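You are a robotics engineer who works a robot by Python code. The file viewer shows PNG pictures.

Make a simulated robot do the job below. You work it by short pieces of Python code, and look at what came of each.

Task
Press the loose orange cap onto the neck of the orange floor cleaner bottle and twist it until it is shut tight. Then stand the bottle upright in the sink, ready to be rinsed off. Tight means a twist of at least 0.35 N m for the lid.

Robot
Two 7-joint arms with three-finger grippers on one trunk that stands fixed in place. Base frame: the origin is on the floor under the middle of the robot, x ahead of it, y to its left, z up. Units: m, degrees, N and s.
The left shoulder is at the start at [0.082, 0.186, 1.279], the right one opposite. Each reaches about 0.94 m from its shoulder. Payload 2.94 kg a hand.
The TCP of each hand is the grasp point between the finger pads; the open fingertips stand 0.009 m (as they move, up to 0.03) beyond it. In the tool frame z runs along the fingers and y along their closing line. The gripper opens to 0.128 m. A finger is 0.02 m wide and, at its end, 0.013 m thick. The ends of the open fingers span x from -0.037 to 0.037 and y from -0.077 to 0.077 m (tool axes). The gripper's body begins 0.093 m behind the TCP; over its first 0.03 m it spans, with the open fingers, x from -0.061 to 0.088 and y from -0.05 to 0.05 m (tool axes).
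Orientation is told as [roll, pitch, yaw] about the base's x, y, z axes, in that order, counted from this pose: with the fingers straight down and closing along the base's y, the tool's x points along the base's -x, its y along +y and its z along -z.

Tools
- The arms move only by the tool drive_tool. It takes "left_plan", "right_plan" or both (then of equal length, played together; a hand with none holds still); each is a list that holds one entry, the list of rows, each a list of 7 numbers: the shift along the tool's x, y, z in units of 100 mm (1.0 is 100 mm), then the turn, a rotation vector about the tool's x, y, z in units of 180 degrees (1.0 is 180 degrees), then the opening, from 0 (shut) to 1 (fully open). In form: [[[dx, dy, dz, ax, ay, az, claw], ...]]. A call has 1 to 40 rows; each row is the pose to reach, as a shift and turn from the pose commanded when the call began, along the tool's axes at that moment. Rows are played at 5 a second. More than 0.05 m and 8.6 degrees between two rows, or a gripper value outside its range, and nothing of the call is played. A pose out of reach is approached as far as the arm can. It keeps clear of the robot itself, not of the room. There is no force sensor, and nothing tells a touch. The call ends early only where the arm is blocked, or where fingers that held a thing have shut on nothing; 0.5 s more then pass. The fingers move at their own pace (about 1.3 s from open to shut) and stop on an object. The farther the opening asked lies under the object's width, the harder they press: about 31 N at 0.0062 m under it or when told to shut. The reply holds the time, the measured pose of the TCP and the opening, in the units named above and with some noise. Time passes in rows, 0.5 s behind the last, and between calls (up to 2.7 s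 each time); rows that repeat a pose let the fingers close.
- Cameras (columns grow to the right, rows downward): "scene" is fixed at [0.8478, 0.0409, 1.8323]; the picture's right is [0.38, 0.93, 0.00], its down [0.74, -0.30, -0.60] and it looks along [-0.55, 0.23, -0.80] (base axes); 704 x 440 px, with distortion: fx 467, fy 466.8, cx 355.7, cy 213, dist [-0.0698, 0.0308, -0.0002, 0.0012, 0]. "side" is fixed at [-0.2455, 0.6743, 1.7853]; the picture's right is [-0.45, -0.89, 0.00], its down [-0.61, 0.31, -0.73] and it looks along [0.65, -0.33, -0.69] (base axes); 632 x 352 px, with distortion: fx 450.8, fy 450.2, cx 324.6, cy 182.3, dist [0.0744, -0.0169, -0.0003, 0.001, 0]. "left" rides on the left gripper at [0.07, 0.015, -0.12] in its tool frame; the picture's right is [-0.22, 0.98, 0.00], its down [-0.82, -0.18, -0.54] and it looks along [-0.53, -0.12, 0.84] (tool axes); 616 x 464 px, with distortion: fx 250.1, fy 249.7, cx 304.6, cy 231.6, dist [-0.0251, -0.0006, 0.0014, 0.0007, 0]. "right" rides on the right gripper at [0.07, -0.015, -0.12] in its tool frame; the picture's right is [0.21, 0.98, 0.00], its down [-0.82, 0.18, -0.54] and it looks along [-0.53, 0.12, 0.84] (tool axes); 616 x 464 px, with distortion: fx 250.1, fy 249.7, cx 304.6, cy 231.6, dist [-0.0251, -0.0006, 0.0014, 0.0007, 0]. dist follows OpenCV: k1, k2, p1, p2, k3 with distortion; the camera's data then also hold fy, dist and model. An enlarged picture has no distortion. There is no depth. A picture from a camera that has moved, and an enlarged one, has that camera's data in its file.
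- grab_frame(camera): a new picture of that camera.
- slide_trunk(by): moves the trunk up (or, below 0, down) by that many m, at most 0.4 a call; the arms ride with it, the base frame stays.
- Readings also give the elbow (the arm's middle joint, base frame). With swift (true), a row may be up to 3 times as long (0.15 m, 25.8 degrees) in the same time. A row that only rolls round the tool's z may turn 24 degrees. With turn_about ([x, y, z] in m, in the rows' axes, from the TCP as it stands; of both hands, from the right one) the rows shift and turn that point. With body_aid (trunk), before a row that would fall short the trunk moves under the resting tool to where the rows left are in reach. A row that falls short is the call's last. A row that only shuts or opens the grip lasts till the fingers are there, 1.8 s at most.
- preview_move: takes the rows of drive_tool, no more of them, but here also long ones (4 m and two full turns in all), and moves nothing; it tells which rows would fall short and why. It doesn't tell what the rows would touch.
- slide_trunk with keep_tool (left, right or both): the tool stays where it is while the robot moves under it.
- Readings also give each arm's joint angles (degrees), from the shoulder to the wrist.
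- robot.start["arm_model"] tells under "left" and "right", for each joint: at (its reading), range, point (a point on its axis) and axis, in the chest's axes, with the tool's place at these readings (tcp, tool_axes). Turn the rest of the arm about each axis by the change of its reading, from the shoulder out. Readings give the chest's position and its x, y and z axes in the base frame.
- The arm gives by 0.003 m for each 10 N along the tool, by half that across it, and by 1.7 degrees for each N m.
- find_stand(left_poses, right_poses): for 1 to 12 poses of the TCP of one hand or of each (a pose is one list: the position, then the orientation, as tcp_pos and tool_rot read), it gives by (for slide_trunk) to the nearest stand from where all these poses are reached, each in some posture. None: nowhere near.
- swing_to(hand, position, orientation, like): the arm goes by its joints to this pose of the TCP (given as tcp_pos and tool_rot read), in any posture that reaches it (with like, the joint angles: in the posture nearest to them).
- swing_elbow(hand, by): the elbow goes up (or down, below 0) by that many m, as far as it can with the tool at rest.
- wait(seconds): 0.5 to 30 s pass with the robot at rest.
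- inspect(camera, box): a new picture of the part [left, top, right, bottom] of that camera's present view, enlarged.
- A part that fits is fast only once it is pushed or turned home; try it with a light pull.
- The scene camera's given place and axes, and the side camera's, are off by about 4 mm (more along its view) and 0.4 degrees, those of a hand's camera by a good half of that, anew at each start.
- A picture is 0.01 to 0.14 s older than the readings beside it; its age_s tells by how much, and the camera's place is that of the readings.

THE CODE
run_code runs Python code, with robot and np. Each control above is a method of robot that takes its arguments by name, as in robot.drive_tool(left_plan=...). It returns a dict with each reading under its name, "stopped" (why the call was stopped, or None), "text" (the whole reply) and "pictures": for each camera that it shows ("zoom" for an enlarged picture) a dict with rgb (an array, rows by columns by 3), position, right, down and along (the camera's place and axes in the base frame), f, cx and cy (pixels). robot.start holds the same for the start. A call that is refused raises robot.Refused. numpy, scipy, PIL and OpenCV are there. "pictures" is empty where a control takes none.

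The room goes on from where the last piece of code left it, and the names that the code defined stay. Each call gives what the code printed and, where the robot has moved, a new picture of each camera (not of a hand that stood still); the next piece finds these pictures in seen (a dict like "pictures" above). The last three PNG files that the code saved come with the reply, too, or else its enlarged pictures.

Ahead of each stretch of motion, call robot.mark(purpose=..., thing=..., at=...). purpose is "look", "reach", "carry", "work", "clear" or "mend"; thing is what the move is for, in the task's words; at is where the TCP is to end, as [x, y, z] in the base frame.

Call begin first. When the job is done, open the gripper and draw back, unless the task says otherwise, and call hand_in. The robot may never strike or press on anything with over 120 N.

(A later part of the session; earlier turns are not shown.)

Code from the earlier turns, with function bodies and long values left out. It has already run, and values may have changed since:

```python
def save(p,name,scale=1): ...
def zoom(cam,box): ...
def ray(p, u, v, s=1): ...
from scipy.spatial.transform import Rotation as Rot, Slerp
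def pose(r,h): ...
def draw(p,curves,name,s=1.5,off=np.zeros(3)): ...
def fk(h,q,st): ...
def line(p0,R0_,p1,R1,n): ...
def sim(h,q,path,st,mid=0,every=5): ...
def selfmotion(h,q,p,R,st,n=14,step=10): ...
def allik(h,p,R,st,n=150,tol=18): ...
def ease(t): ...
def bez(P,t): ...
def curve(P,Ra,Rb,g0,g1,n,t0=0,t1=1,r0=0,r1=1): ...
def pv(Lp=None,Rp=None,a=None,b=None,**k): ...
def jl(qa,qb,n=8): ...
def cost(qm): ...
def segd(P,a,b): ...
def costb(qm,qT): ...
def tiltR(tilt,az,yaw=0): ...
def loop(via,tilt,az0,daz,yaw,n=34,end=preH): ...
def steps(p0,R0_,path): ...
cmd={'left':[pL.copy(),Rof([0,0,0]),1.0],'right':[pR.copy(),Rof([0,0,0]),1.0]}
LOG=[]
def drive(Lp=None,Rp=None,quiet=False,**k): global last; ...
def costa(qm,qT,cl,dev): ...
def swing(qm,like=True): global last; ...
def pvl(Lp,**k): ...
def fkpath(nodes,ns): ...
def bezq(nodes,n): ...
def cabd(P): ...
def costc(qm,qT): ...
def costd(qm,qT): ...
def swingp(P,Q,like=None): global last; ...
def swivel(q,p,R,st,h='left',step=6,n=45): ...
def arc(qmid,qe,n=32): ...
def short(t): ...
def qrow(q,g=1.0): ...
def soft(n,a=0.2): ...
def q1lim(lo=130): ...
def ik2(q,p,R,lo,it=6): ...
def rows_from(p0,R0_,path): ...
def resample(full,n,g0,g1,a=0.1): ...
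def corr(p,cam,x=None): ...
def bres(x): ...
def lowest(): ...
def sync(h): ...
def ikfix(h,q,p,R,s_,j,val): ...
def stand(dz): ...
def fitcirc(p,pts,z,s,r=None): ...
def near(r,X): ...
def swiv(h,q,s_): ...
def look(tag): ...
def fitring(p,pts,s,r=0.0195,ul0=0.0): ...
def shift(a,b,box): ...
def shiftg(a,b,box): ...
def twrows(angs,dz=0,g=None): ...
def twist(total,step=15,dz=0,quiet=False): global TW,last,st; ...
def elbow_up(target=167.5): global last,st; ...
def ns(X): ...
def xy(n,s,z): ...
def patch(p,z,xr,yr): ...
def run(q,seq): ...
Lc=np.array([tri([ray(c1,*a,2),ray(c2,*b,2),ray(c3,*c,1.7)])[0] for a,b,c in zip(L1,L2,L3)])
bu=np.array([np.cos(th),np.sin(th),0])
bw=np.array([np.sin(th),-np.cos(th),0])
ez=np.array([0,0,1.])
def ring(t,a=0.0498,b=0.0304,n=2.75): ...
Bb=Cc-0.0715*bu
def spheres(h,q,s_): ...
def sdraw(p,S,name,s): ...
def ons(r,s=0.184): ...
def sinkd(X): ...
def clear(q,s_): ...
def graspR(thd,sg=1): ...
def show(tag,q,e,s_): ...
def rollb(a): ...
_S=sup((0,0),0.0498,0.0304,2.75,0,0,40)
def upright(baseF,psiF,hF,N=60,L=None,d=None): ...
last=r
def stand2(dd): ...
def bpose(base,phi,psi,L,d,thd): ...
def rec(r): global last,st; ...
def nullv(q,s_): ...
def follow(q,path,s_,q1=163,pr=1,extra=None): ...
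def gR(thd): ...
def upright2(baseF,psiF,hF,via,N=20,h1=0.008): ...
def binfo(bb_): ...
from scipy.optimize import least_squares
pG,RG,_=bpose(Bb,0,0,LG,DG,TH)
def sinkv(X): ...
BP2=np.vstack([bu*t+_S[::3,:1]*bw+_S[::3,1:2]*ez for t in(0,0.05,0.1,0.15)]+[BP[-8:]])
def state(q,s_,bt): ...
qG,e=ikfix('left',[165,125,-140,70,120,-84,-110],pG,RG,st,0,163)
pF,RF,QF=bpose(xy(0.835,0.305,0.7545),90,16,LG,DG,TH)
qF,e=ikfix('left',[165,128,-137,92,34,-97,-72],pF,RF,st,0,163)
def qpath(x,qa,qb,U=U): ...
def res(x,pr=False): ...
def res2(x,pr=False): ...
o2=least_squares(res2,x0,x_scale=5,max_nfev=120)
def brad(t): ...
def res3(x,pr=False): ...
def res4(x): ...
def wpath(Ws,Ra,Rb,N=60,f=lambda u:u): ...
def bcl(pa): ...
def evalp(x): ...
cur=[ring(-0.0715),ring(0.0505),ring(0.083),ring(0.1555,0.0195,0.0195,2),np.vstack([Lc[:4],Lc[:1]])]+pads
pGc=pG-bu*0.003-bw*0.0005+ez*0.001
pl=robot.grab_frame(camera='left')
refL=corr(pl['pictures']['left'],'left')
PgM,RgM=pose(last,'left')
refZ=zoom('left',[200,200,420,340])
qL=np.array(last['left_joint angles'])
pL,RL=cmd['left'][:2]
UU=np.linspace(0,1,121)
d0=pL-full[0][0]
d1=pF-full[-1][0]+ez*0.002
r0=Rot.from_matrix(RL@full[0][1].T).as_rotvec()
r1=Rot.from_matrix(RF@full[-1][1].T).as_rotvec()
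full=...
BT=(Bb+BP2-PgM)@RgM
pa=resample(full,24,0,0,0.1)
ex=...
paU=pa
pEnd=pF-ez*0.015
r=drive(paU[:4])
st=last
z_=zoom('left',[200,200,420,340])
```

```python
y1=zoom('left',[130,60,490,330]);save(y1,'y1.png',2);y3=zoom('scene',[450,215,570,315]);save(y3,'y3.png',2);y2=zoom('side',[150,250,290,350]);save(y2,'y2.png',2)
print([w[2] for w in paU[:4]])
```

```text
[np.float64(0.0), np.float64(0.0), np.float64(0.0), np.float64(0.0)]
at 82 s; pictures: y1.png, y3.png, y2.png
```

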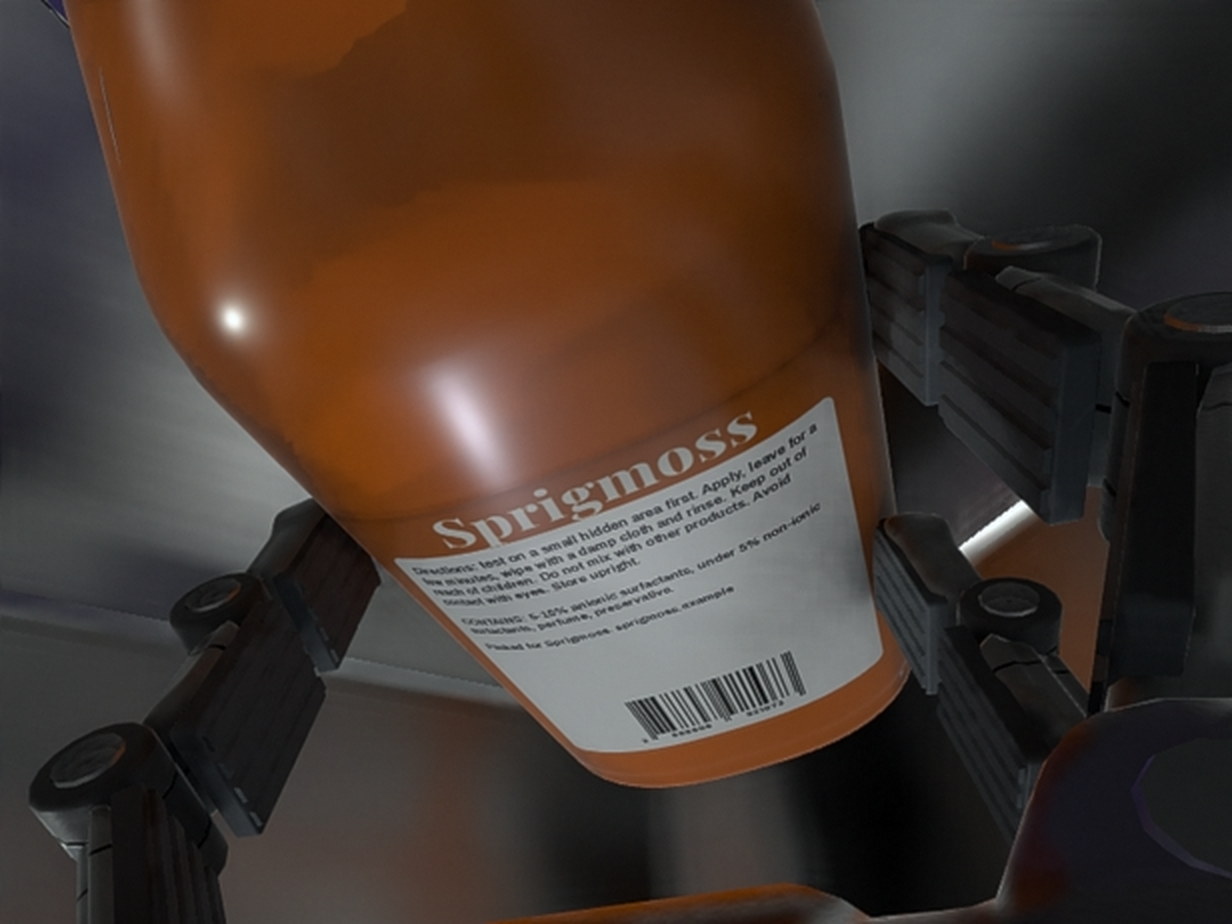

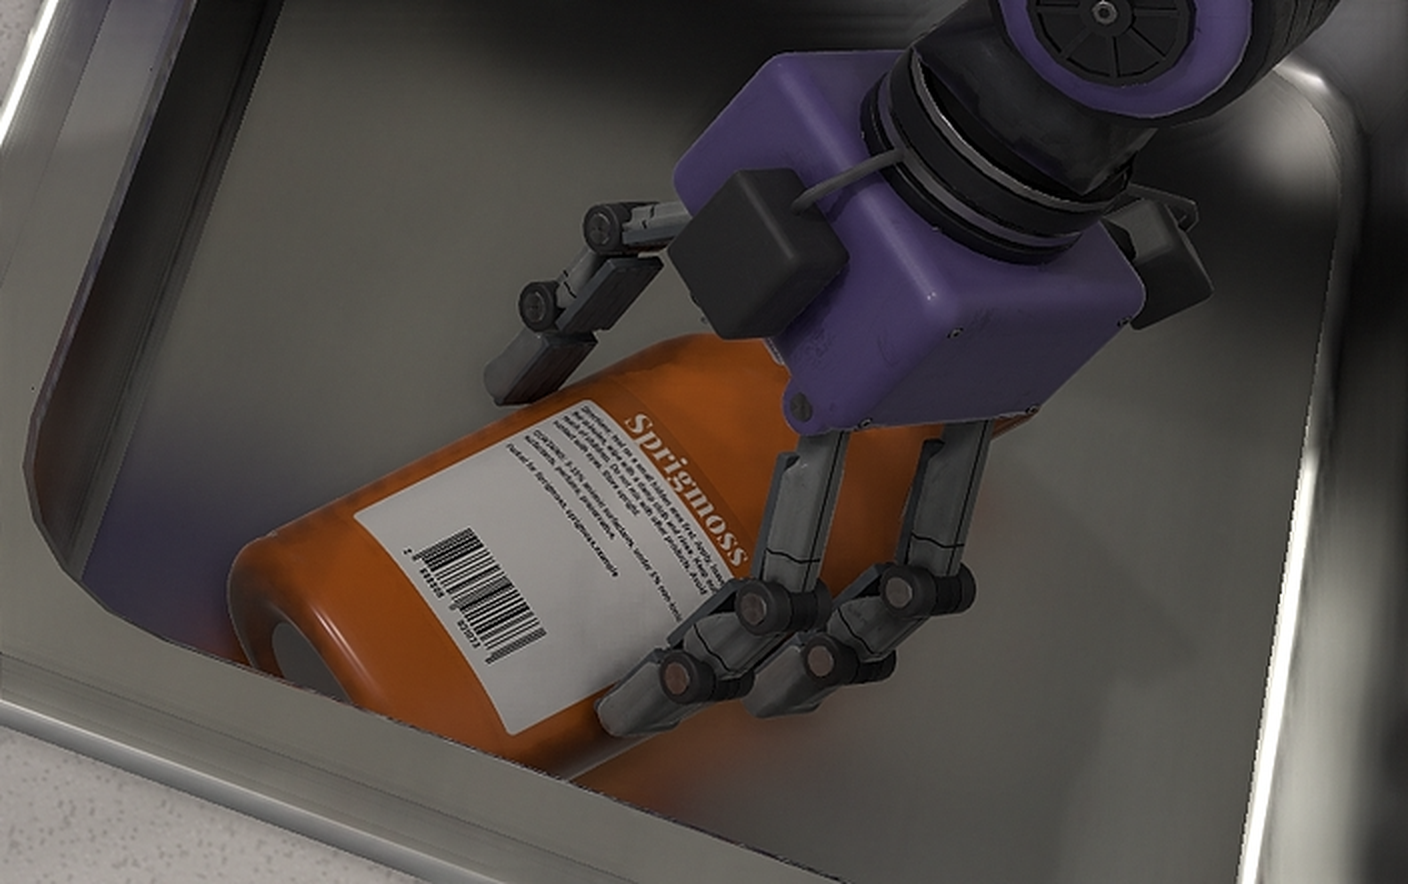

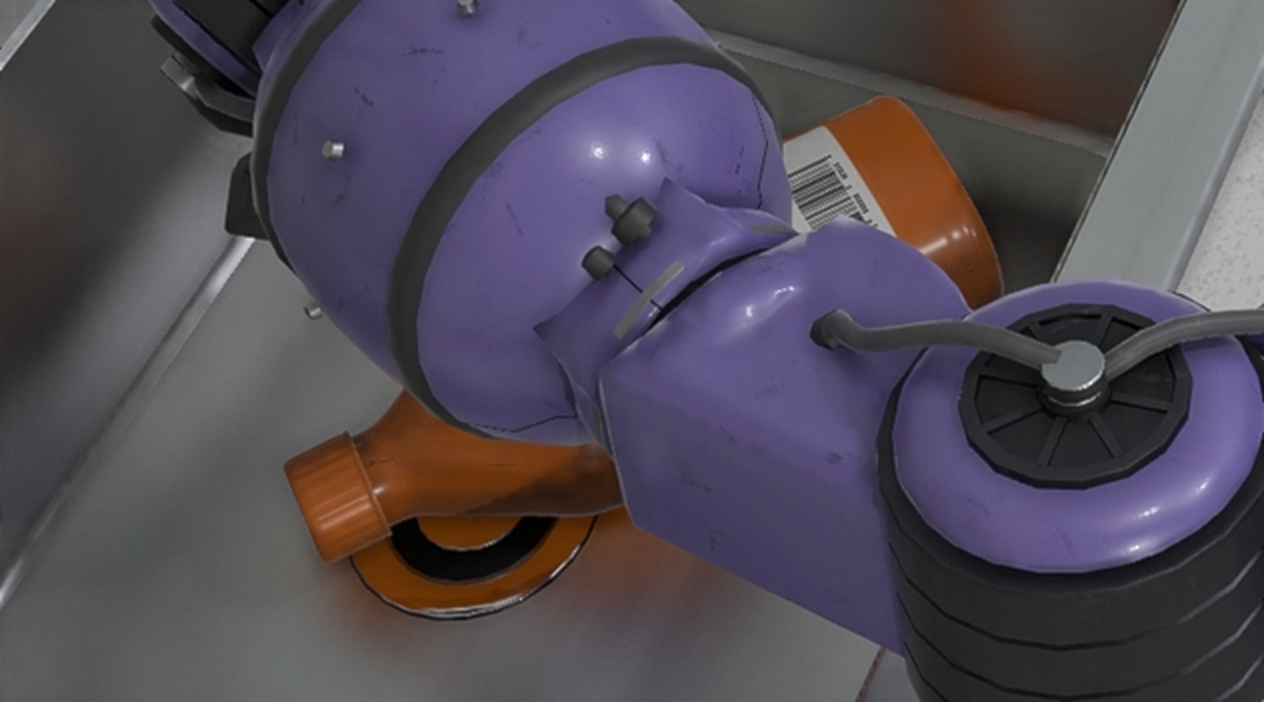

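```python
d1_,d2_,d3_=corr(y1,'left'),corr(y2,'side'),corr(y3,'scene')
# label corners in the bottle frame (w, u, h): order cap/back, base/back, base/front, cap/front
Fb=np.stack([bw,bu,ez],1);LB=(Lc[:4]-Bb)@Fb;print(np.round(LB,4))
LB=np.array([[0.0378,0.1135,0.0248],[0.0378,0.0295,0.0248],[-0.0378,0.0295,0.0248],[-0.0378,0.1135,0.0248],[0,0.2385,0]])
def fitb(obs,B0,F0):
    def f(x):
        F=Rot.from_rotvec(x[3:]).as_matrix()@F0;X=B0+x[:3]+LB@F.T;out=[]
        for c,s,dd,w in obs:
            for k,uv in dd.items():
                o_,d=ray(c,*uv,s);d=d/np.linalg.norm(d);v=X[k]-o_;out+=list(w*(v-d*(v@d)))
        return np.array(out)
    o_=least_squares(f,np.zeros(6));return B0+o_.x[:3],Rot.from_rotvec(o_.x[3:]).as_matrix()@F0,np.round(np.linalg.norm(o_.fun.reshape(-1,3),axis=1)*1000,1)
oh=(d1_,2,{0:(833,396),1:(884,657),2:(576,748),3:(394,556)},1);osn=(d3_,2,{1:(511,736),2:(352,514),3:(588,397)},0.4);osd=(d2_,2,{1:(826,125),4:(338,497)},0.4)
Pm,Rm=pose(last,'left')
def rep(B,F,Pm,Rm,op):
    print('base',np.round(B,4),np.round(ns(B),3),'axis',np.round(F[:,1],3),'hd',round(np.degrees(np.arctan2(F[1,1],F[0,1])),1),'w',np.round(F[:,0],3))
    for x,sg in((0.037,1),(0.017,1),(-0.017,1),(-0.037,1),(0.01,-1),(-0.01,-1)):
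        v=F.T@(Pm+Rm@np.array([x,sg*op/2,0.023])-B);hw=0.0498*max(0,1-(abs(v[2])/0.0304)**2.75)**(1/2.75);print('   tip',x,np.round(v,4),'gap mm',round((abs(v[0])-hw)*1000,1))
for ob in([oh],[oh,osn,osd]):
    B,F,e=fitb(ob,Bb,Fb);print(e);rep(B,F,Pm,Rm,0.1007)
B_,F_,e=fitb([(corr(refZ,'left'),1.5,{0:(780,219),1:(744,414),2:(362,487),3:(201,338)},1)],Bb,Fb);print('at grasp',e);rep(B_,F_,PgM,RgM,0.0984)
```

```text
[[ 0.0377  0.1136  0.0253]
 [ 0.0378  0.0295  0.0242]
 [-0.0375  0.0295  0.0251]
 [-0.038   0.1134  0.0249]]
[0.2 0.3 0.3 0.2]
base [0.4587 0.4954 0.771 ] [0.675 0.026 0.771] axis [-0.083  0.997  0.003] hd 94.7 w [ 0.995  0.083 -0.048]
   tip 0.037 [ 0.053   0.1212 -0.0026] gap mm 3.2
   tip 0.017 [0.0496 0.1029 0.0045] gap mm -0.1
   tip -0.017 [0.0439 0.0716 0.0166] gap mm -2.3
   tip -0.037 [0.0405 0.0532 0.0237] gap mm 1.9
   tip 0.01 [-0.0508  0.1122  0.0007] gap mm 1.0
   tip -0.01 [-0.0542  0.0938  0.0078] gap mm 4.8
[0.6 0.5 0.3 0.5 0.2 0.6 0.8 1.3 0.8]
base [0.4585 0.4953 0.7713] [0.674 0.026 0.771] axis [-0.086  0.996 -0.002] hd 94.9 w [ 0.995  0.086 -0.052]
   tip 0.037 [ 0.0535  0.1212 -0.0021] gap mm 3.8
   tip 0.017 [0.0501 0.1028 0.0049] gap mm 0.4
   tip -0.017 [0.0442 0.0715 0.0169] gap mm -1.8
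   tip -0.037 [0.0408 0.0531 0.0239] gap mm 2.4
   tip 0.01 [-0.0503  0.1124  0.0008] gap mm 0.5
   tip -0.01 [-0.0538  0.094   0.0078] gap mm 4.4
at grasp [0.2 0.3 0.3 0.2]
base [0.4602 0.5131 0.7693] [0.688 0.037 0.769] axis [-0.193  0.981  0.007] hd 101.1 w [0.979 0.192 0.063]
   tip 0.037 [ 0.0488  0.1416 -0.0297] gap mm 31.1
   tip 0.017 [ 0.0484  0.1238 -0.0205] gap mm 5.6
   tip -0.017 [ 0.0477  0.0936 -0.0049] gap mm -1.9
   tip -0.037 [0.0473 0.0758 0.0043] gap mm -2.4
   tip 0.01 [-0.05    0.1179 -0.0211] gap mm 7.9
   tip -0.01 [-0.0504  0.1001 -0.0119] gap mm 2.0
at 82 s; pictures: none, as the robot has not moved
```

```python
print([(r['clock'],r['left_opening'],r['right_opening']) for r in LOG])
rec(robot.wait(seconds=0.5))
y1b=zoom('left',[130,60,490,330]);save(y1b,'y1b.png',2)
```

```text
[(3.7, 0.1283, 0.1069), (13.0, 0.0901, 0.1069), (20.7, 0.06, 0.1069), (21.4, 0.06, 0.1069), (27.0, 0.0569, 0.1069), (27.9, 0.0289, 0.1069), (30.3, 0.0289, 0.1069), (32.8, 0.0289, 0.1069), (35.3, 0.0289, 0.101), (37.5, 0.0289, 0.0608), (38.7, 0.0289, 0.0605), (39.4, 0.0289, 0.0605), (42.2, 0.0284, 0.0605), (45.2, 0.0284, 0.0605), (46.1, 0.0284, 0.0605), (48.8, 0.0284, 0.1085), (51.2, 0.0285, 0.1085), (54.8, 0.0277, 0.1085), (56.3, 0.0277, 0.1085), (59.0, 0.0277, 0.1085), (60.8, 0.0277, 0.1085), (64.2, 0.1024, 0.1085), (66.9, 0.1024, 0.1085), (68.5, 0.1024, 0.1085), (69.0, 0.1024, 0.1085), (69.7, 0.1024, 0.1085), (70.6, 0.105, 0.1085), (71.4, 0.1281, 0.1085), (72.2, 0.1281, 0.1085), (73.1, 0.1281, 0.1085), (73.8, 0.1281, 0.1085), (74.6, 0.1281, 0.1085), (75.4, 0.1281, 0.1085), (78.0, 0.1281, 0.1085), (80.3, 0.0984, 0.1085), (81.6, 0.1007, 0.1085)]
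clock: 82.5
left_tcp_pos: [0.4485, 0.5988, 0.8011]
left_tool_rot: [0.9, -21.3, -95.0]
left_opening: 0.0961
left_joint angles: [163.0, 123.7, -135.4, 75.3, 116.2, -89.8, -114.8]
left_elbow: [0.1457, 0.5505, 1.0671]
right_tcp_pos: [0.6346, -0.1498, 0.8952]
right_tool_rot: [0.2, -65.2, 16.9]
right_opening: 0.1085
right_joint angles: [63.7, 80.7, -23.6, 139.1, -152.2, 61.4, -115.8]
right_elbow: [0.2876, -0.5152, 0.9512]
trunk travel left (down, up): [-0.231, 0.316]
chest position: [0.0874, 0.0001, 1.0321]
chest axes: [[0.7884, 0.0, -0.6152], [0.0, 1.0, -0.0001], [0.6152, 0.0001, 0.7884]] None
at 82 s; pictures: scene, left, side, y1b.png
```

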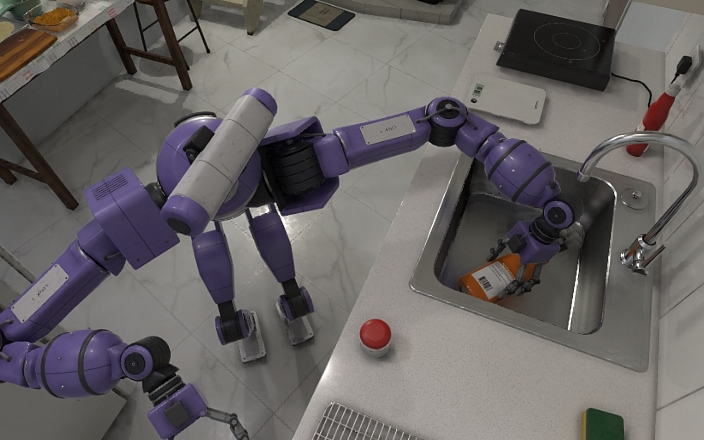

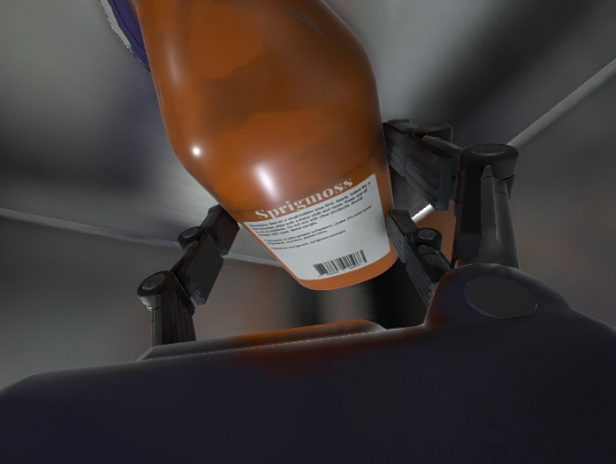

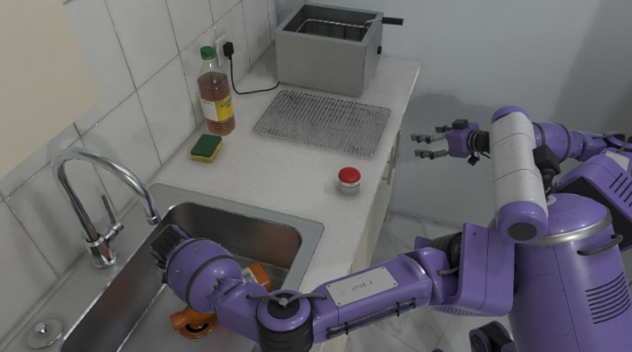

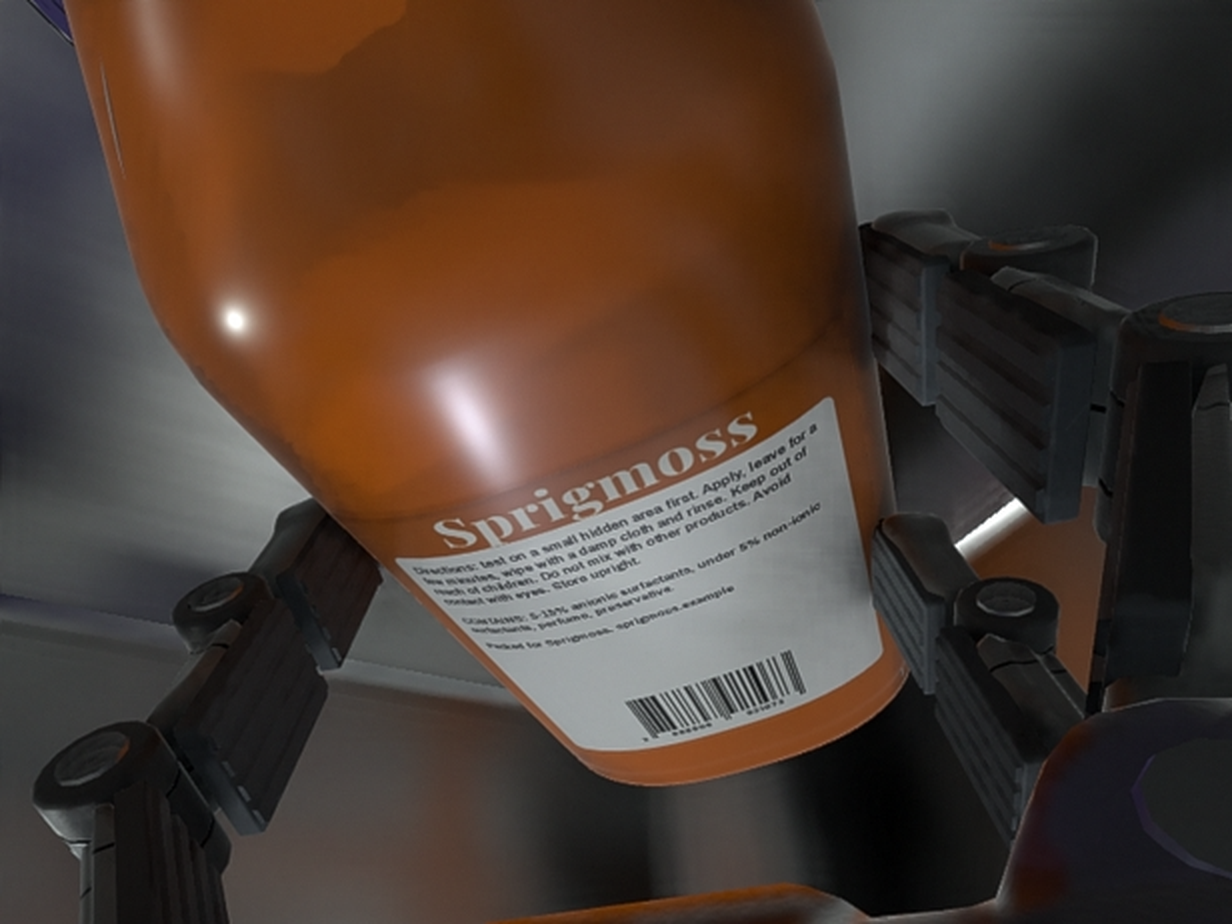

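```python
y1=zoom('left',[130,60,490,330]);save(y1,'y1.png',2);y3=zoom('scene',[450,215,570,315]);save(y3,'y3.png',2);y2=zoom('side',[150,250,290,350]);save(y2,'y2.png',2)
print({k:v for k,v in y1.items() if k!='rgb'})
```

```text
{'position': array([0.4706, 0.7068, 0.8875]), 'right': array([ 0.9555, -0.2801,  0.0924]), 'down': array([-0.2389, -0.5509,  0.7996]), 'along': array([-0.1731, -0.7861, -0.5934]), 'f': 415.5, 'cx': 299.0, 'cy': 295.2, 'age_s': 0.025}
at 82 s; pictures: y1.png, y3.png, y2.png
```

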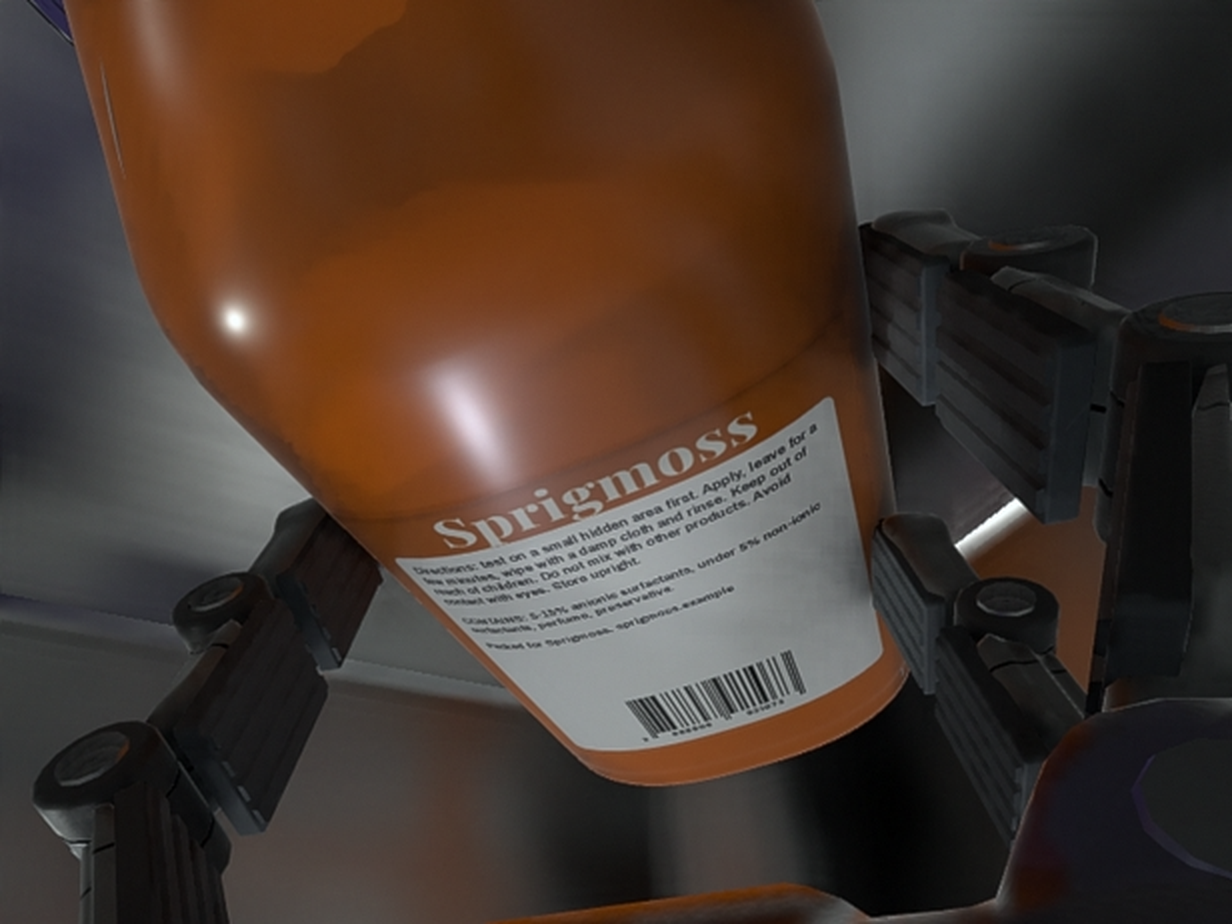

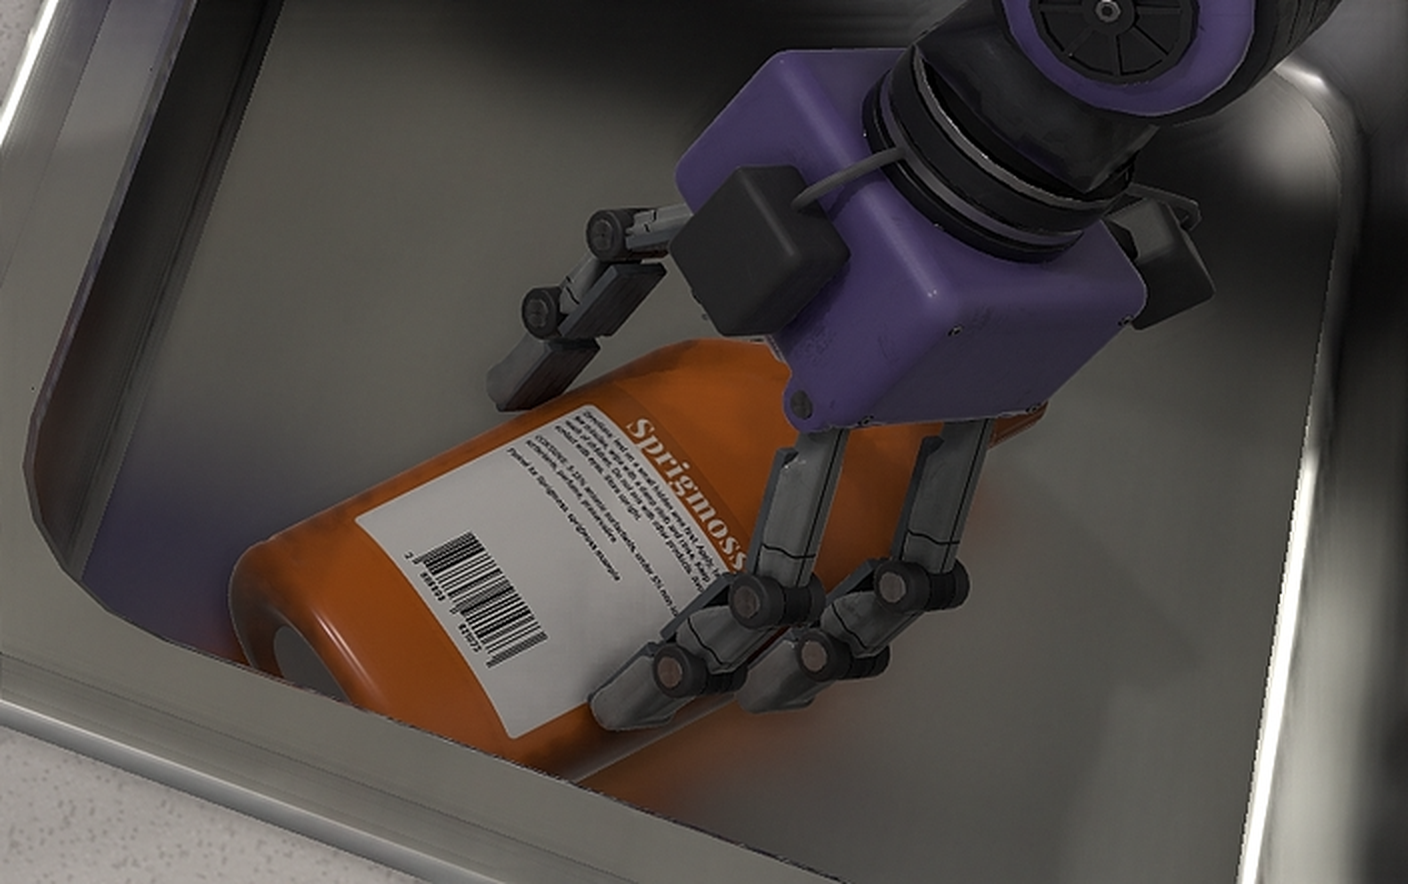

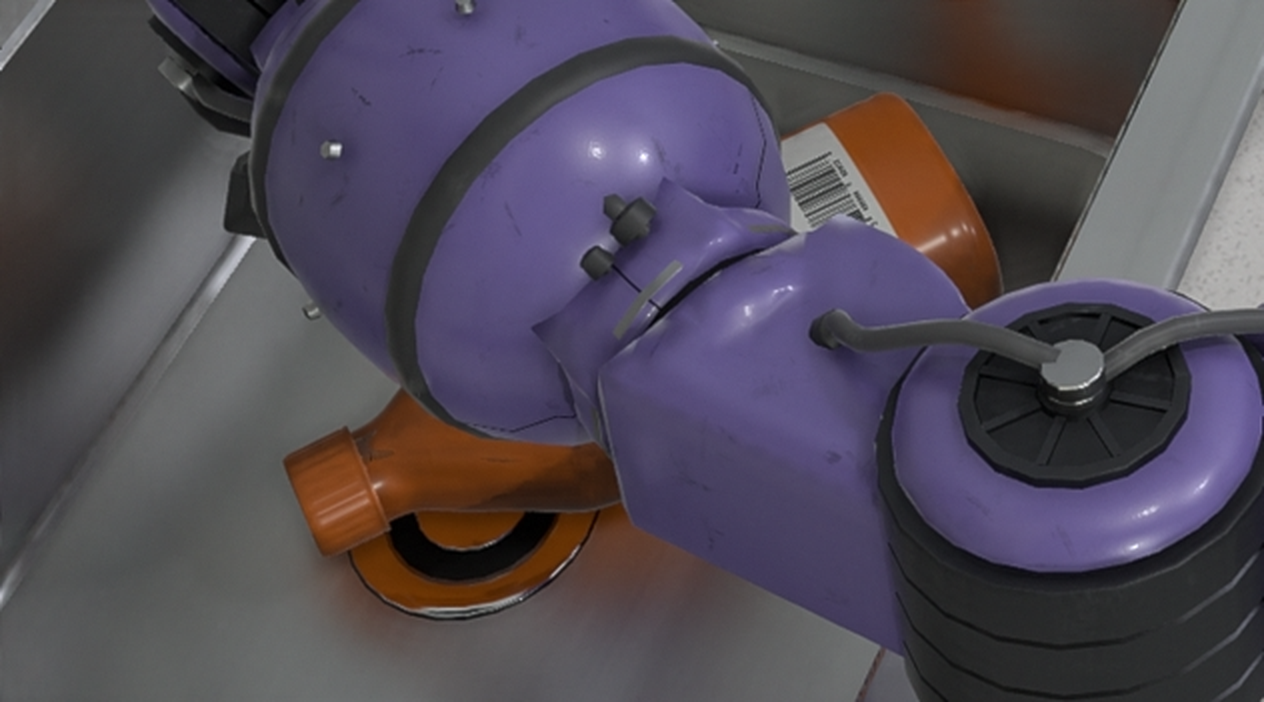

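```python
d1_,d2_,d3_=corr(y1,'left'),corr(y2,'side'),corr(y3,'scene')
oh=(d1_,2,{0:(833,396),1:(884,656),2:(577,747),3:(394,556)},1);osn=(d3_,2,{1:(512,740),2:(354,517),3:(591,402)},0.4);osd=(d2_,2,{1:(825,122),4:(337,492)},0.4)
Pm,Rm=pose(last,'left');B,F,e=fitb([oh,osn,osd],Bb,Fb);print(e);rep(B,F,Pm,Rm,0.0961)
th=np.arctan2(F[1,1],F[0,1]);bu=np.array([np.cos(th),np.sin(th),0]);bw=np.array([np.sin(th),-np.cos(th),0]);Bb=np.array([B[0],B[1],0.7703]);Cc=Bb+0.0715*bu;Fb=np.stack([bw,bu,ez],1)
BP=np.vstack([bu*t+_S[:,:1]*bw+_S[:,1:2]*ez for t in(0,0.15)]+[bu*0.25+0.0195*(np.cos(a)*bw+np.sin(a)*ez)[None] for a in np.linspace(0,6.28,8)])
BP2=np.vstack([bu*t+_S[::3,:1]*bw+_S[::3,1:2]*ez for t in(0,0.05,0.1,0.15)]+[BP[-8:]])
TH,LG,DG,RO=25.5,0.119,0.0055,-6
pG,RG,_=bpose(Bb,0,0,LG,DG,TH);BT=(Bb+BP2-pG)@RG
qG,e=ikfix('left',[165,125,-140,70,120,-84,-110],pG,RG,st,0,163);show('G',qG,e,st)
PSI=16+100.8-np.degrees(th)
pF,RF,QF=bpose(xy(0.835,0.305,0.7545),90,PSI,LG,DG,TH);qF,e=ikfix('left',[165,128,-137,92,34,-97,-72],pF,RF,st,0,163);show('F',qF,e,st)
q_,e=ikfix('left',qF,pF-ez*0.017,RF,st,0,163);show('set',q_,e,st);print(np.round([sinkd(c)-r for c,r in spheres('left',q_,st)[:8]],3))
o2=least_squares(res2,o2.x,x_scale=5,max_nfev=120);print(o2.cost);res2(o2.x,True)
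qL=np.array(last['left_joint angles']);pL,RL=cmd['left'][:2]
pa=[(pL,RL,1.0)]+curve([pL,pG+ez*0.001],RL,RG,1,1,4)+[(pG+ez*0.001,RG,0.0)];print(steps(pL,RL,pa));follow(qL,pa,st);sim('left',qL,pa,st);print(pvl(pa))
```

```text
[0.4 0.4 0.2 0.2 0.2 0.4 0.6 0.8 0.6]
base [0.4588 0.4956 0.7706] [0.675 0.026 0.771] axis [-0.079  0.997 -0.002] hd 94.6 w [ 0.996  0.079 -0.044]
   tip 0.037 [ 0.0502  0.1217 -0.0012] gap mm 0.4
   tip 0.017 [0.0468 0.1033 0.0058] gap mm -2.8
   tip -0.017 [0.041  0.072  0.0179] gap mm -4.2
   tip -0.037 [0.0376 0.0536 0.025 ] gap mm 1.3
   tip 0.01 [-0.0491  0.1123  0.0028] gap mm -0.7
   tip -0.01 [-0.0525  0.0939  0.0098] gap mm 3.5
G [ 163.  127. -139.   72.  123.  -82. -115.] e0.000 tap 0.062(0) sink 0.063(4) elb [0.48 0.3  1.06]
F [ 163.  127. -139.   93.   31. -100.  -70.] e0.000 tap 0.084(11) sink 0.032(24) elb [0.48 0.3  1.05]
set [ 163.  126. -143.   92.   32.  -98.  -67.] e0.000 tap 0.100(11) sink 0.030(24) elb [0.48 0.3  1.06]
[0.106 0.118 0.05  0.036 0.044 0.068 0.065 0.103]
34.76964510992877
0 [ 163.  127. -139.   72.  123.  -82. -115.] d0.00 [0.062 0.063 0.027 0.001] [0.801 0.21  0.989] 0
1 [ 163.  123. -139.   74.  119.  -87. -117.] d-1.11 [0.047 0.064 0.026 0.005] [0.806 0.174 1.007] 3
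2 [ 163.  120. -138.   75.  116.  -90. -117.] d-0.83 [0.037 0.054 0.028 0.01 ] [0.809 0.14  1.024] 6
3 [ 163.  117. -138.   77.  112.  -94. -118.] d-0.52 [0.028 0.047 0.026 0.015] [0.81  0.107 1.038] 9
4 [ 163.  114. -137.   78.  108.  -96. -118.] d-0.23 [0.028 0.039 0.03  0.018] [0.808 0.077 1.051] 13
5 [ 163.  112. -137.   79.  103.  -98. -118.] d-0.01 [0.035 0.033 0.038 0.021] [0.805 0.05  1.062] 17
6 [ 163.  110. -136.   80.   99.  -99. -116.] d0.10 [0.045 0.03  0.051 0.022] [0.801 0.027 1.07 ] 21
7 [ 163.  108. -136.   81.   94.  -99. -115.] d0.13 [0.056 0.03  0.044 0.023] [0.797 0.009 1.075] 26
8 [ 163.  107. -136.   82.   88. -100. -114.] d0.10 [0.062 0.034 0.034 0.025] [ 0.793 -0.005  1.078] 31
9 [ 163.  106. -136.   83.   83. -100. -112.] d0.04 [0.067 0.043 0.029 0.026] [ 0.79  -0.014  1.076] 35
10 [ 163.  106. -137.   83.   78. -101. -111.] d0.00 [0.07  0.047 0.036 0.028] [ 0.787 -0.017  1.072] 39
11 [ 163.  106. -138.   84.   72. -102. -109.] d-0.01 [0.071 0.05  0.047 0.031] [ 0.784 -0.017  1.066] 42
12 [ 163.  107. -138.   85.   67. -103. -108.] d0.01 [0.07  0.048 0.059 0.033] [ 0.782 -0.012  1.06 ] 46
13 [ 163.  108. -138.   86.   62. -104. -106.] d0.04 [0.069 0.041 0.055 0.035] [ 0.779 -0.004  1.052] 49
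14 [ 163.  110. -138.   87.   57. -104. -104.] d0.03 [0.069 0.036 0.051 0.035] [0.776 0.007 1.044] 52
15 [ 163.  112. -138.   88.   53. -104. -102.] d0.00 [0.068 0.032 0.049 0.034] [0.773 0.02  1.037] 55
16 [ 163.  115. -138.   89.   49. -104.  -99.] d-0.01 [0.067 0.03  0.049 0.031] [0.769 0.035 1.031] 59
17 [ 163.  118. -137.   90.   46. -104.  -96.] d0.02 [0.066 0.03  0.05  0.027] [0.765 0.051 1.025] 63
18 [ 163.  121. -136.   91.   43. -103.  -93.] d0.03 [0.07  0.031 0.053 0.022] [0.762 0.066 1.02 ] 67
19 [ 163.  123. -136.   91.   41. -103.  -89.] d0.02 [0.071 0.032 0.056 0.018] [0.758 0.08  1.015] 71
20 [ 163.  125. -135.   92.   39. -102.  -86.] d-0.01 [0.072 0.033 0.059 0.015] [0.754 0.092 1.009] 75
21 [ 163.  126. -136.   92.   37. -101.  -82.] d-0.05 [0.075 0.034 0.061 0.013] [0.751 0.098 1.002] 79
22 [ 163.  127. -137.   92.   35. -101.  -78.] d-0.06 [0.078 0.033 0.062 0.013] [0.749 0.102 0.993] 83
23 [ 163.  127. -138.   93.   33. -100.  -74.] d-0.04 [0.081 0.032 0.061 0.013] [0.747 0.104 0.985] 86
24 [ 163.  127. -139.   93.   31. -100.  -70.] d-0.00 [0.084 0.032 0.051 0.015] [0.745 0.104 0.976] 90
-2.325535904942563 2.8655397803923965
(np.float64(0.009774171237490765), np.float64(3.843309615099129))
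 0 d0.1 S0.1  [ 163.  123. -136.   75.  116.  -90. -115.] e0.000 tap 0.034(0) sink 0.063(25) elb [0.49 0.29 1.07]
 1 d0.2 S0.3  [ 163.  124. -136.   75.  117.  -89. -115.] e0.000 tap 0.037(0) sink 0.065(25) elb [0.49 0.29 1.07]
 2 d0.6 S0.9  [ 163.  125. -137.   74.  119.  -86. -115.] e0.000 tap 0.044(0) sink 0.070(25) elb [0.49 0.29 1.06]
 3 d0.8 S1.7  [ 163.  126. -138.   73.  121.  -84. -115.] e0.000 tap 0.055(0) sink 0.066(6) elb [0.48 0.3  1.06]
 4 d0.4 S2.1  [ 163.  127. -139.   72.  123.  -83. -115.] e0.000 tap 0.061(0) sink 0.063(4) elb [0.48 0.3  1.06]
 5 d-0.0 S2.1  [ 163.  127. -139.   72.  123.  -83. -115.] e0.000 tap 0.061(0) sink 0.063(4) elb [0.48 0.3  1.06]
4 [0.449 0.614 0.777] [ 165.  127. -140.   72.  121.  -83. -115.] elb [0.129 0.551 1.051] 0.0
5 [0.449 0.614 0.777] [ 165.  127. -140.   72.  121.  -83. -115.] elb [0.129 0.551 1.051] 0.0
every row is in reach
at 82 s; pictures: scene, side
```

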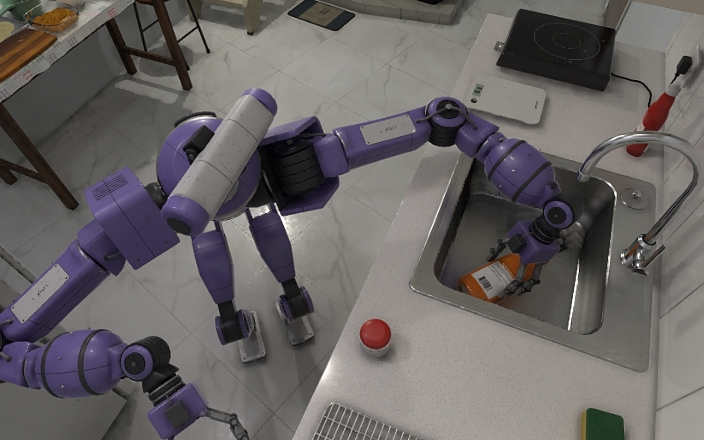

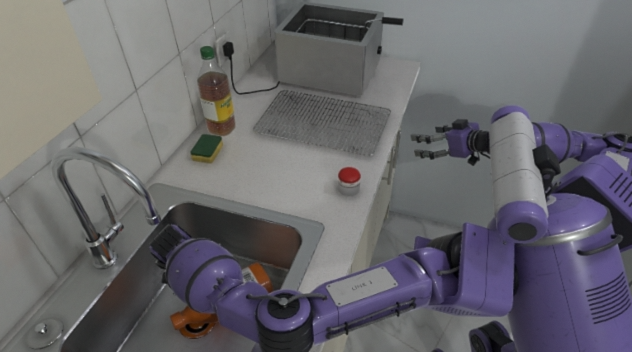

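```python
pGc=pG+ez*0.0005
pa=[(pL,RL,1.0)]+curve([pL,pGc],RL,RG,1,1,4)+[(pGc,RG,0.0)]
robot.mark(purpose='mend',thing='orange floor cleaner bottle',at=np.round(pGc,3).tolist())
r=drive(pa);st=last
if r['stopped']: sync('left')
refZ=zoom('left',[200,200,420,340]);save(refZ,'refz.png',1.5)
```

```text
clock: 85.6
left_tcp_pos: [0.4488, 0.6145, 0.7757]
left_tool_rot: [6.6, -25.4, -88.4]
left_opening: 0.0971
left_joint angles: [164.1, 127.0, -139.4, 72.0, 121.8, -83.2, -115.2]
left_elbow: [0.1288, 0.5492, 1.0533]
right_tcp_pos: [0.6347, -0.1498, 0.8952]
right_tool_rot: [0.2, -65.2, 16.9]
right_opening: 0.1085
right_joint angles: [63.7, 80.7, -23.6, 139.1, -152.2, 61.4, -115.8]
right_elbow: [0.2876, -0.5152, 0.9512]
left joints allow a turn about the tool's z of: [50.0, -10.0]
trunk travel left (down, up): [-0.231, 0.316]
chest position: [0.0876, 0.0001, 1.032]
chest axes: [[0.7883, -0.0001, -0.6153], [0.0, 1.0, -0.0001], [0.6153, 0.0, 0.7883]]
left err mm [ 0.1  0.3 -0.6] deg [-0.05  0.04 -0.12] open 0.0971
right err mm [ 0.5 -1.8 -0.6] deg [ 0.03 -0.1  -0.2 ] open 0.1085
at 86 s; pictures: scene, left, side, refz.png
```

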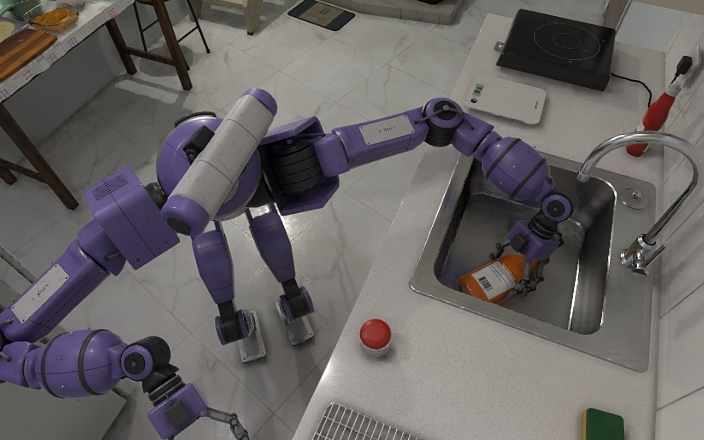

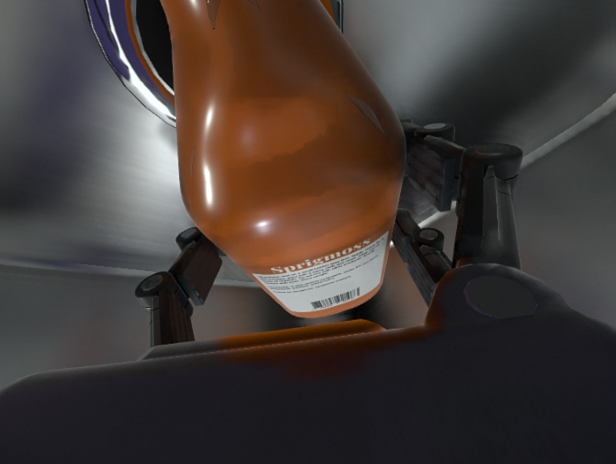

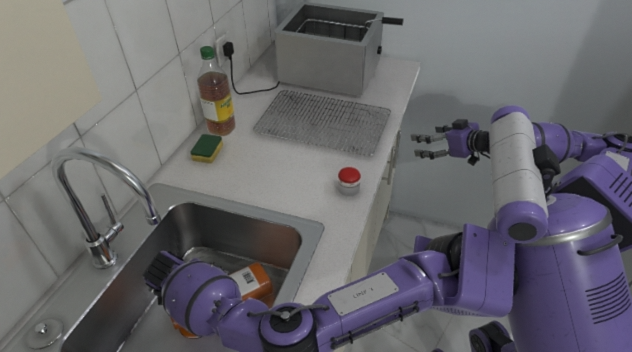

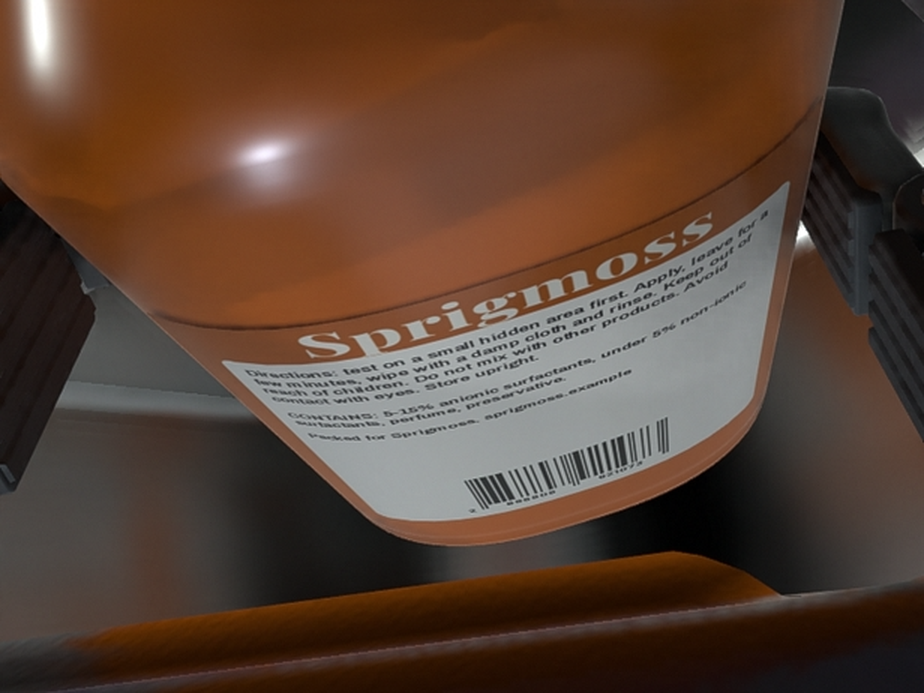

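```python
PgM,RgM=pose(last,'left')
for a,b in zip(LOG[:-1],LOG[1:]):
    for h in('left','right'):
        qa,qb=np.array(a[h+'_joint angles']),np.array(b[h+'_joint angles'])
        if abs(qb-qa).max()<1.5 or b['clock']<21:continue
        qm=(qa+qb)/2;P,Q,pts,axs=fk(h,qm,b);J=np.vstack([np.cross(axs,P-pts).T,axs.T*0.3]);n=np.linalg.svd(J)[2][-1];n*=np.sign(n[0])
        print(h[0],b['clock'],'q1 %.1f>%.1f'%(qa[0],qb[0]),'drift %.1f'%(n[0]*(n@(qb-qa))),'n*dq',np.round(n*(qb-qa),1),'qm',np.round(qm).astype(int))
```

```text
l 21.4 q1 161.5>160.6 drift 1.0 n*dq [-0.3  0.6  1.1 -0.   0.2  1.1  0.1] qm [ 161   70 -144  109  126  -60  141]
l 27.0 q1 160.6>161.9 drift -7.2 n*dq [ 0.5 -2.7 -6.7 -0.1 -3.7 -2.6 -2.1] qm [ 161   73 -139  111  121  -62  145]
r 27.0 q1 80.4>90.7 drift -4.7 n*dq [ 5.2  0.9 -7.   0.1 -4.4 -1.5 -2.5] qm [  86   75  -58  138 -146   42 -120]
l 30.3 q1 162.0>161.1 drift -13.6 n*dq [ -0.4   0.1 -17.    0.5   1.7 -10.1  -2.3] qm [ 162   77 -122  100  119  -82  156]
l 32.8 q1 161.1>166.6 drift 13.0 n*dq [ 2.2  2.4 20.   0.3  5.1  2.1  0.7] qm [ 164   70 -124   75  129  -95  162]
r 35.3 q1 90.5>103.0 drift -0.5 n*dq [  5.7 -11.2   6.7  -0.6   1.7  -1.4  -2. ] qm [  97   54  -58  119 -144   48 -125]
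l 38.7 q1 166.6>164.3 drift -0.8 n*dq [-0.7 -0.4 -1.1 -0.  -1.   0.7 -0.3] qm [ 165   65 -137   66  134  -89  160]
l 39.4 q1 164.3>162.7 drift -1.7 n*dq [-0.5 -0.3 -2.7 -0.  -1.3 -0.3 -0.4] qm [ 164   66 -134   68  132  -88  162]
l 42.2 q1 162.7>161.3 drift 9.2 n*dq [-0.5 -0.2 -3.1 -0.  -0.8 -0.2 31.8] qm [ 162   67 -130   69  130  -89   89]
l 45.2 q1 161.3>164.8 drift 11.7 n*dq [ 1.2  0.3  5.8  0.   2.   0.5 25.2] qm [ 163   67 -132   70  131  -88  -42]
l 46.1 q1 164.8>162.1 drift -1.2 n*dq [-0.9 -0.4 -4.1 -0.  -1.7 -0.5  3.8] qm [ 163   67 -133   70  131  -88 -106]
r 46.1 q1 102.6>102.2 drift -0.0 n*dq [-0.2 -0.1 -0.1  0.  -0.1 -0.3  0.8] qm [ 102   30  -63   98 -152   52 -125]
l 48.8 q1 162.1>161.8 drift -0.1 n*dq [-0.1 -0.  -0.4  0.  -0.1 -0.   0.5] qm [ 162   68 -130   70  129  -89 -116]
r 48.8 q1 102.2>97.9 drift 0.2 n*dq [-2.   6.  -3.6  0.5 -0.2 -2.3  2. ] qm [ 100   42  -60  115 -149   57 -123]
l 51.2 q1 161.8>165.6 drift 1.8 n*dq [ 1.3  0.4  2.6  0.   1.3 -0.5  0.4] qm [ 164   67 -131   68  131  -90 -118]
l 54.8 q1 165.6>160.9 drift -16.4 n*dq [ -2.3  -5.4 -15.7  -0.2  -8.8  -3.7   2.2] qm [ 163   88 -123   72  116 -100 -129]
l 59.0 q1 160.7>161.2 drift 1.6 n*dq [ 0.4  0.7  1.4 -0.5  0.5 -0.5  0.2] qm [ 161  118 -114   90   98 -106 -133]
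r 59.0 q1 98.1>96.3 drift -2.6 n*dq [-0.9 -0.4 -1.9  0.   0.  -0.7 -1.4] qm [  97   53  -55  131 -145   62 -122]
l 60.8 q1 161.2>167.9 drift 7.8 n*dq [ 5.2  0.3  4.3 -0.   0.8 -0.3 -0. ] qm [ 165  127 -119  104   95 -103 -128]
l 64.2 q1 167.9>162.3 drift -10.5 n*dq [-4.2 -1.  -8.   0.2 -1.7  0.6  0.1] qm [ 165  119 -117   99   99 -105 -125]
r 66.9 q1 96.4>72.3 drift -0.3 n*dq [-11.5  10.   -8.5   0.1   0.8   1.6   6.8] qm [  84   68  -46  134 -149   60 -116]
l 68.5 q1 162.3>157.9 drift -8.1 n*dq [-3.1  0.  -8.3 -0.   0.   0.   0. ] qm [ 160  111 -105   95  105 -108 -121]
r 68.5 q1 72.3>65.3 drift -7.2 n*dq [-3.3 -0.7 -8.2  0.1 -0.1 -0.6 -2.3] qm [  69   83  -33  137 -153   59 -112]
l 70.6 q1 157.7>159.2 drift -0.7 n*dq [ 1.1 -0.  -2.2  0.  -0.   0.1  0. ] qm [ 158  113  -97   96  104 -111 -120]
r 70.6 q1 65.3>63.7 drift -1.7 n*dq [-0.6 -0.4 -2.   0.  -0.1 -0.3 -0.9] qm [  64   81  -25  139 -152   61 -115]
l 71.4 q1 159.2>160.2 drift -1.6 n*dq [ 0.7  0.  -2.8 -0.  -0.1 -0.1 -0. ] qm [ 160  114  -94   97  105 -112 -120]
l 73.1 q1 160.1>162.1 drift -4.6 n*dq [ 1.5 -0.1 -6.3  0.  -0.5 -0.6 -0.1] qm [ 161  122  -86  101  107 -110 -120]
l 73.8 q1 162.1>164.5 drift 2.4 n*dq [ 1.9  0.   0.8 -0.   0.1  0.2  0. ] qm [ 163  128  -82  104  108 -108 -121]
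l 74.6 q1 164.5>163.5 drift 1.0 n*dq [-0.8 -0.1  4.3  0.  -0.9 -1.4  0.1] qm [ 164  131  -87  106  110 -106 -120]
l 75.4 q1 163.5>168.1 drift 4.5 n*dq [3.6 0.  1.2 0.  0.3 0.6 0.1] qm [ 166  133  -92  107  111 -105 -120]
l 78.0 q1 168.1>169.7 drift 8.4 n*dq [ 1.3 -0.3 13.9  0.9 -1.9 -4.1  0.9] qm [ 169  132 -114   86  113  -99 -116]
l 80.3 q1 169.7>165.6 drift -5.0 n*dq [-2.9 -0.1  0.3 -0.2 -2.  -2.4  0.2] qm [ 168  131 -135   68  118  -89 -112]
l 81.6 q1 165.6>163.0 drift -1.2 n*dq [-2.  -1.6 -0.4 -0.2  1.6  1.3 -0.5] qm [ 164  127 -136   73  118  -87 -113]
l 85.6 q1 163.0>164.1 drift -1.0 n*dq [ 0.8  0.7  1.2  0.1 -2.4 -1.8 -0.1] qm [ 164  125 -137   74  119  -86 -115]
at 86 s; pictures: none, as the robot has not moved
```

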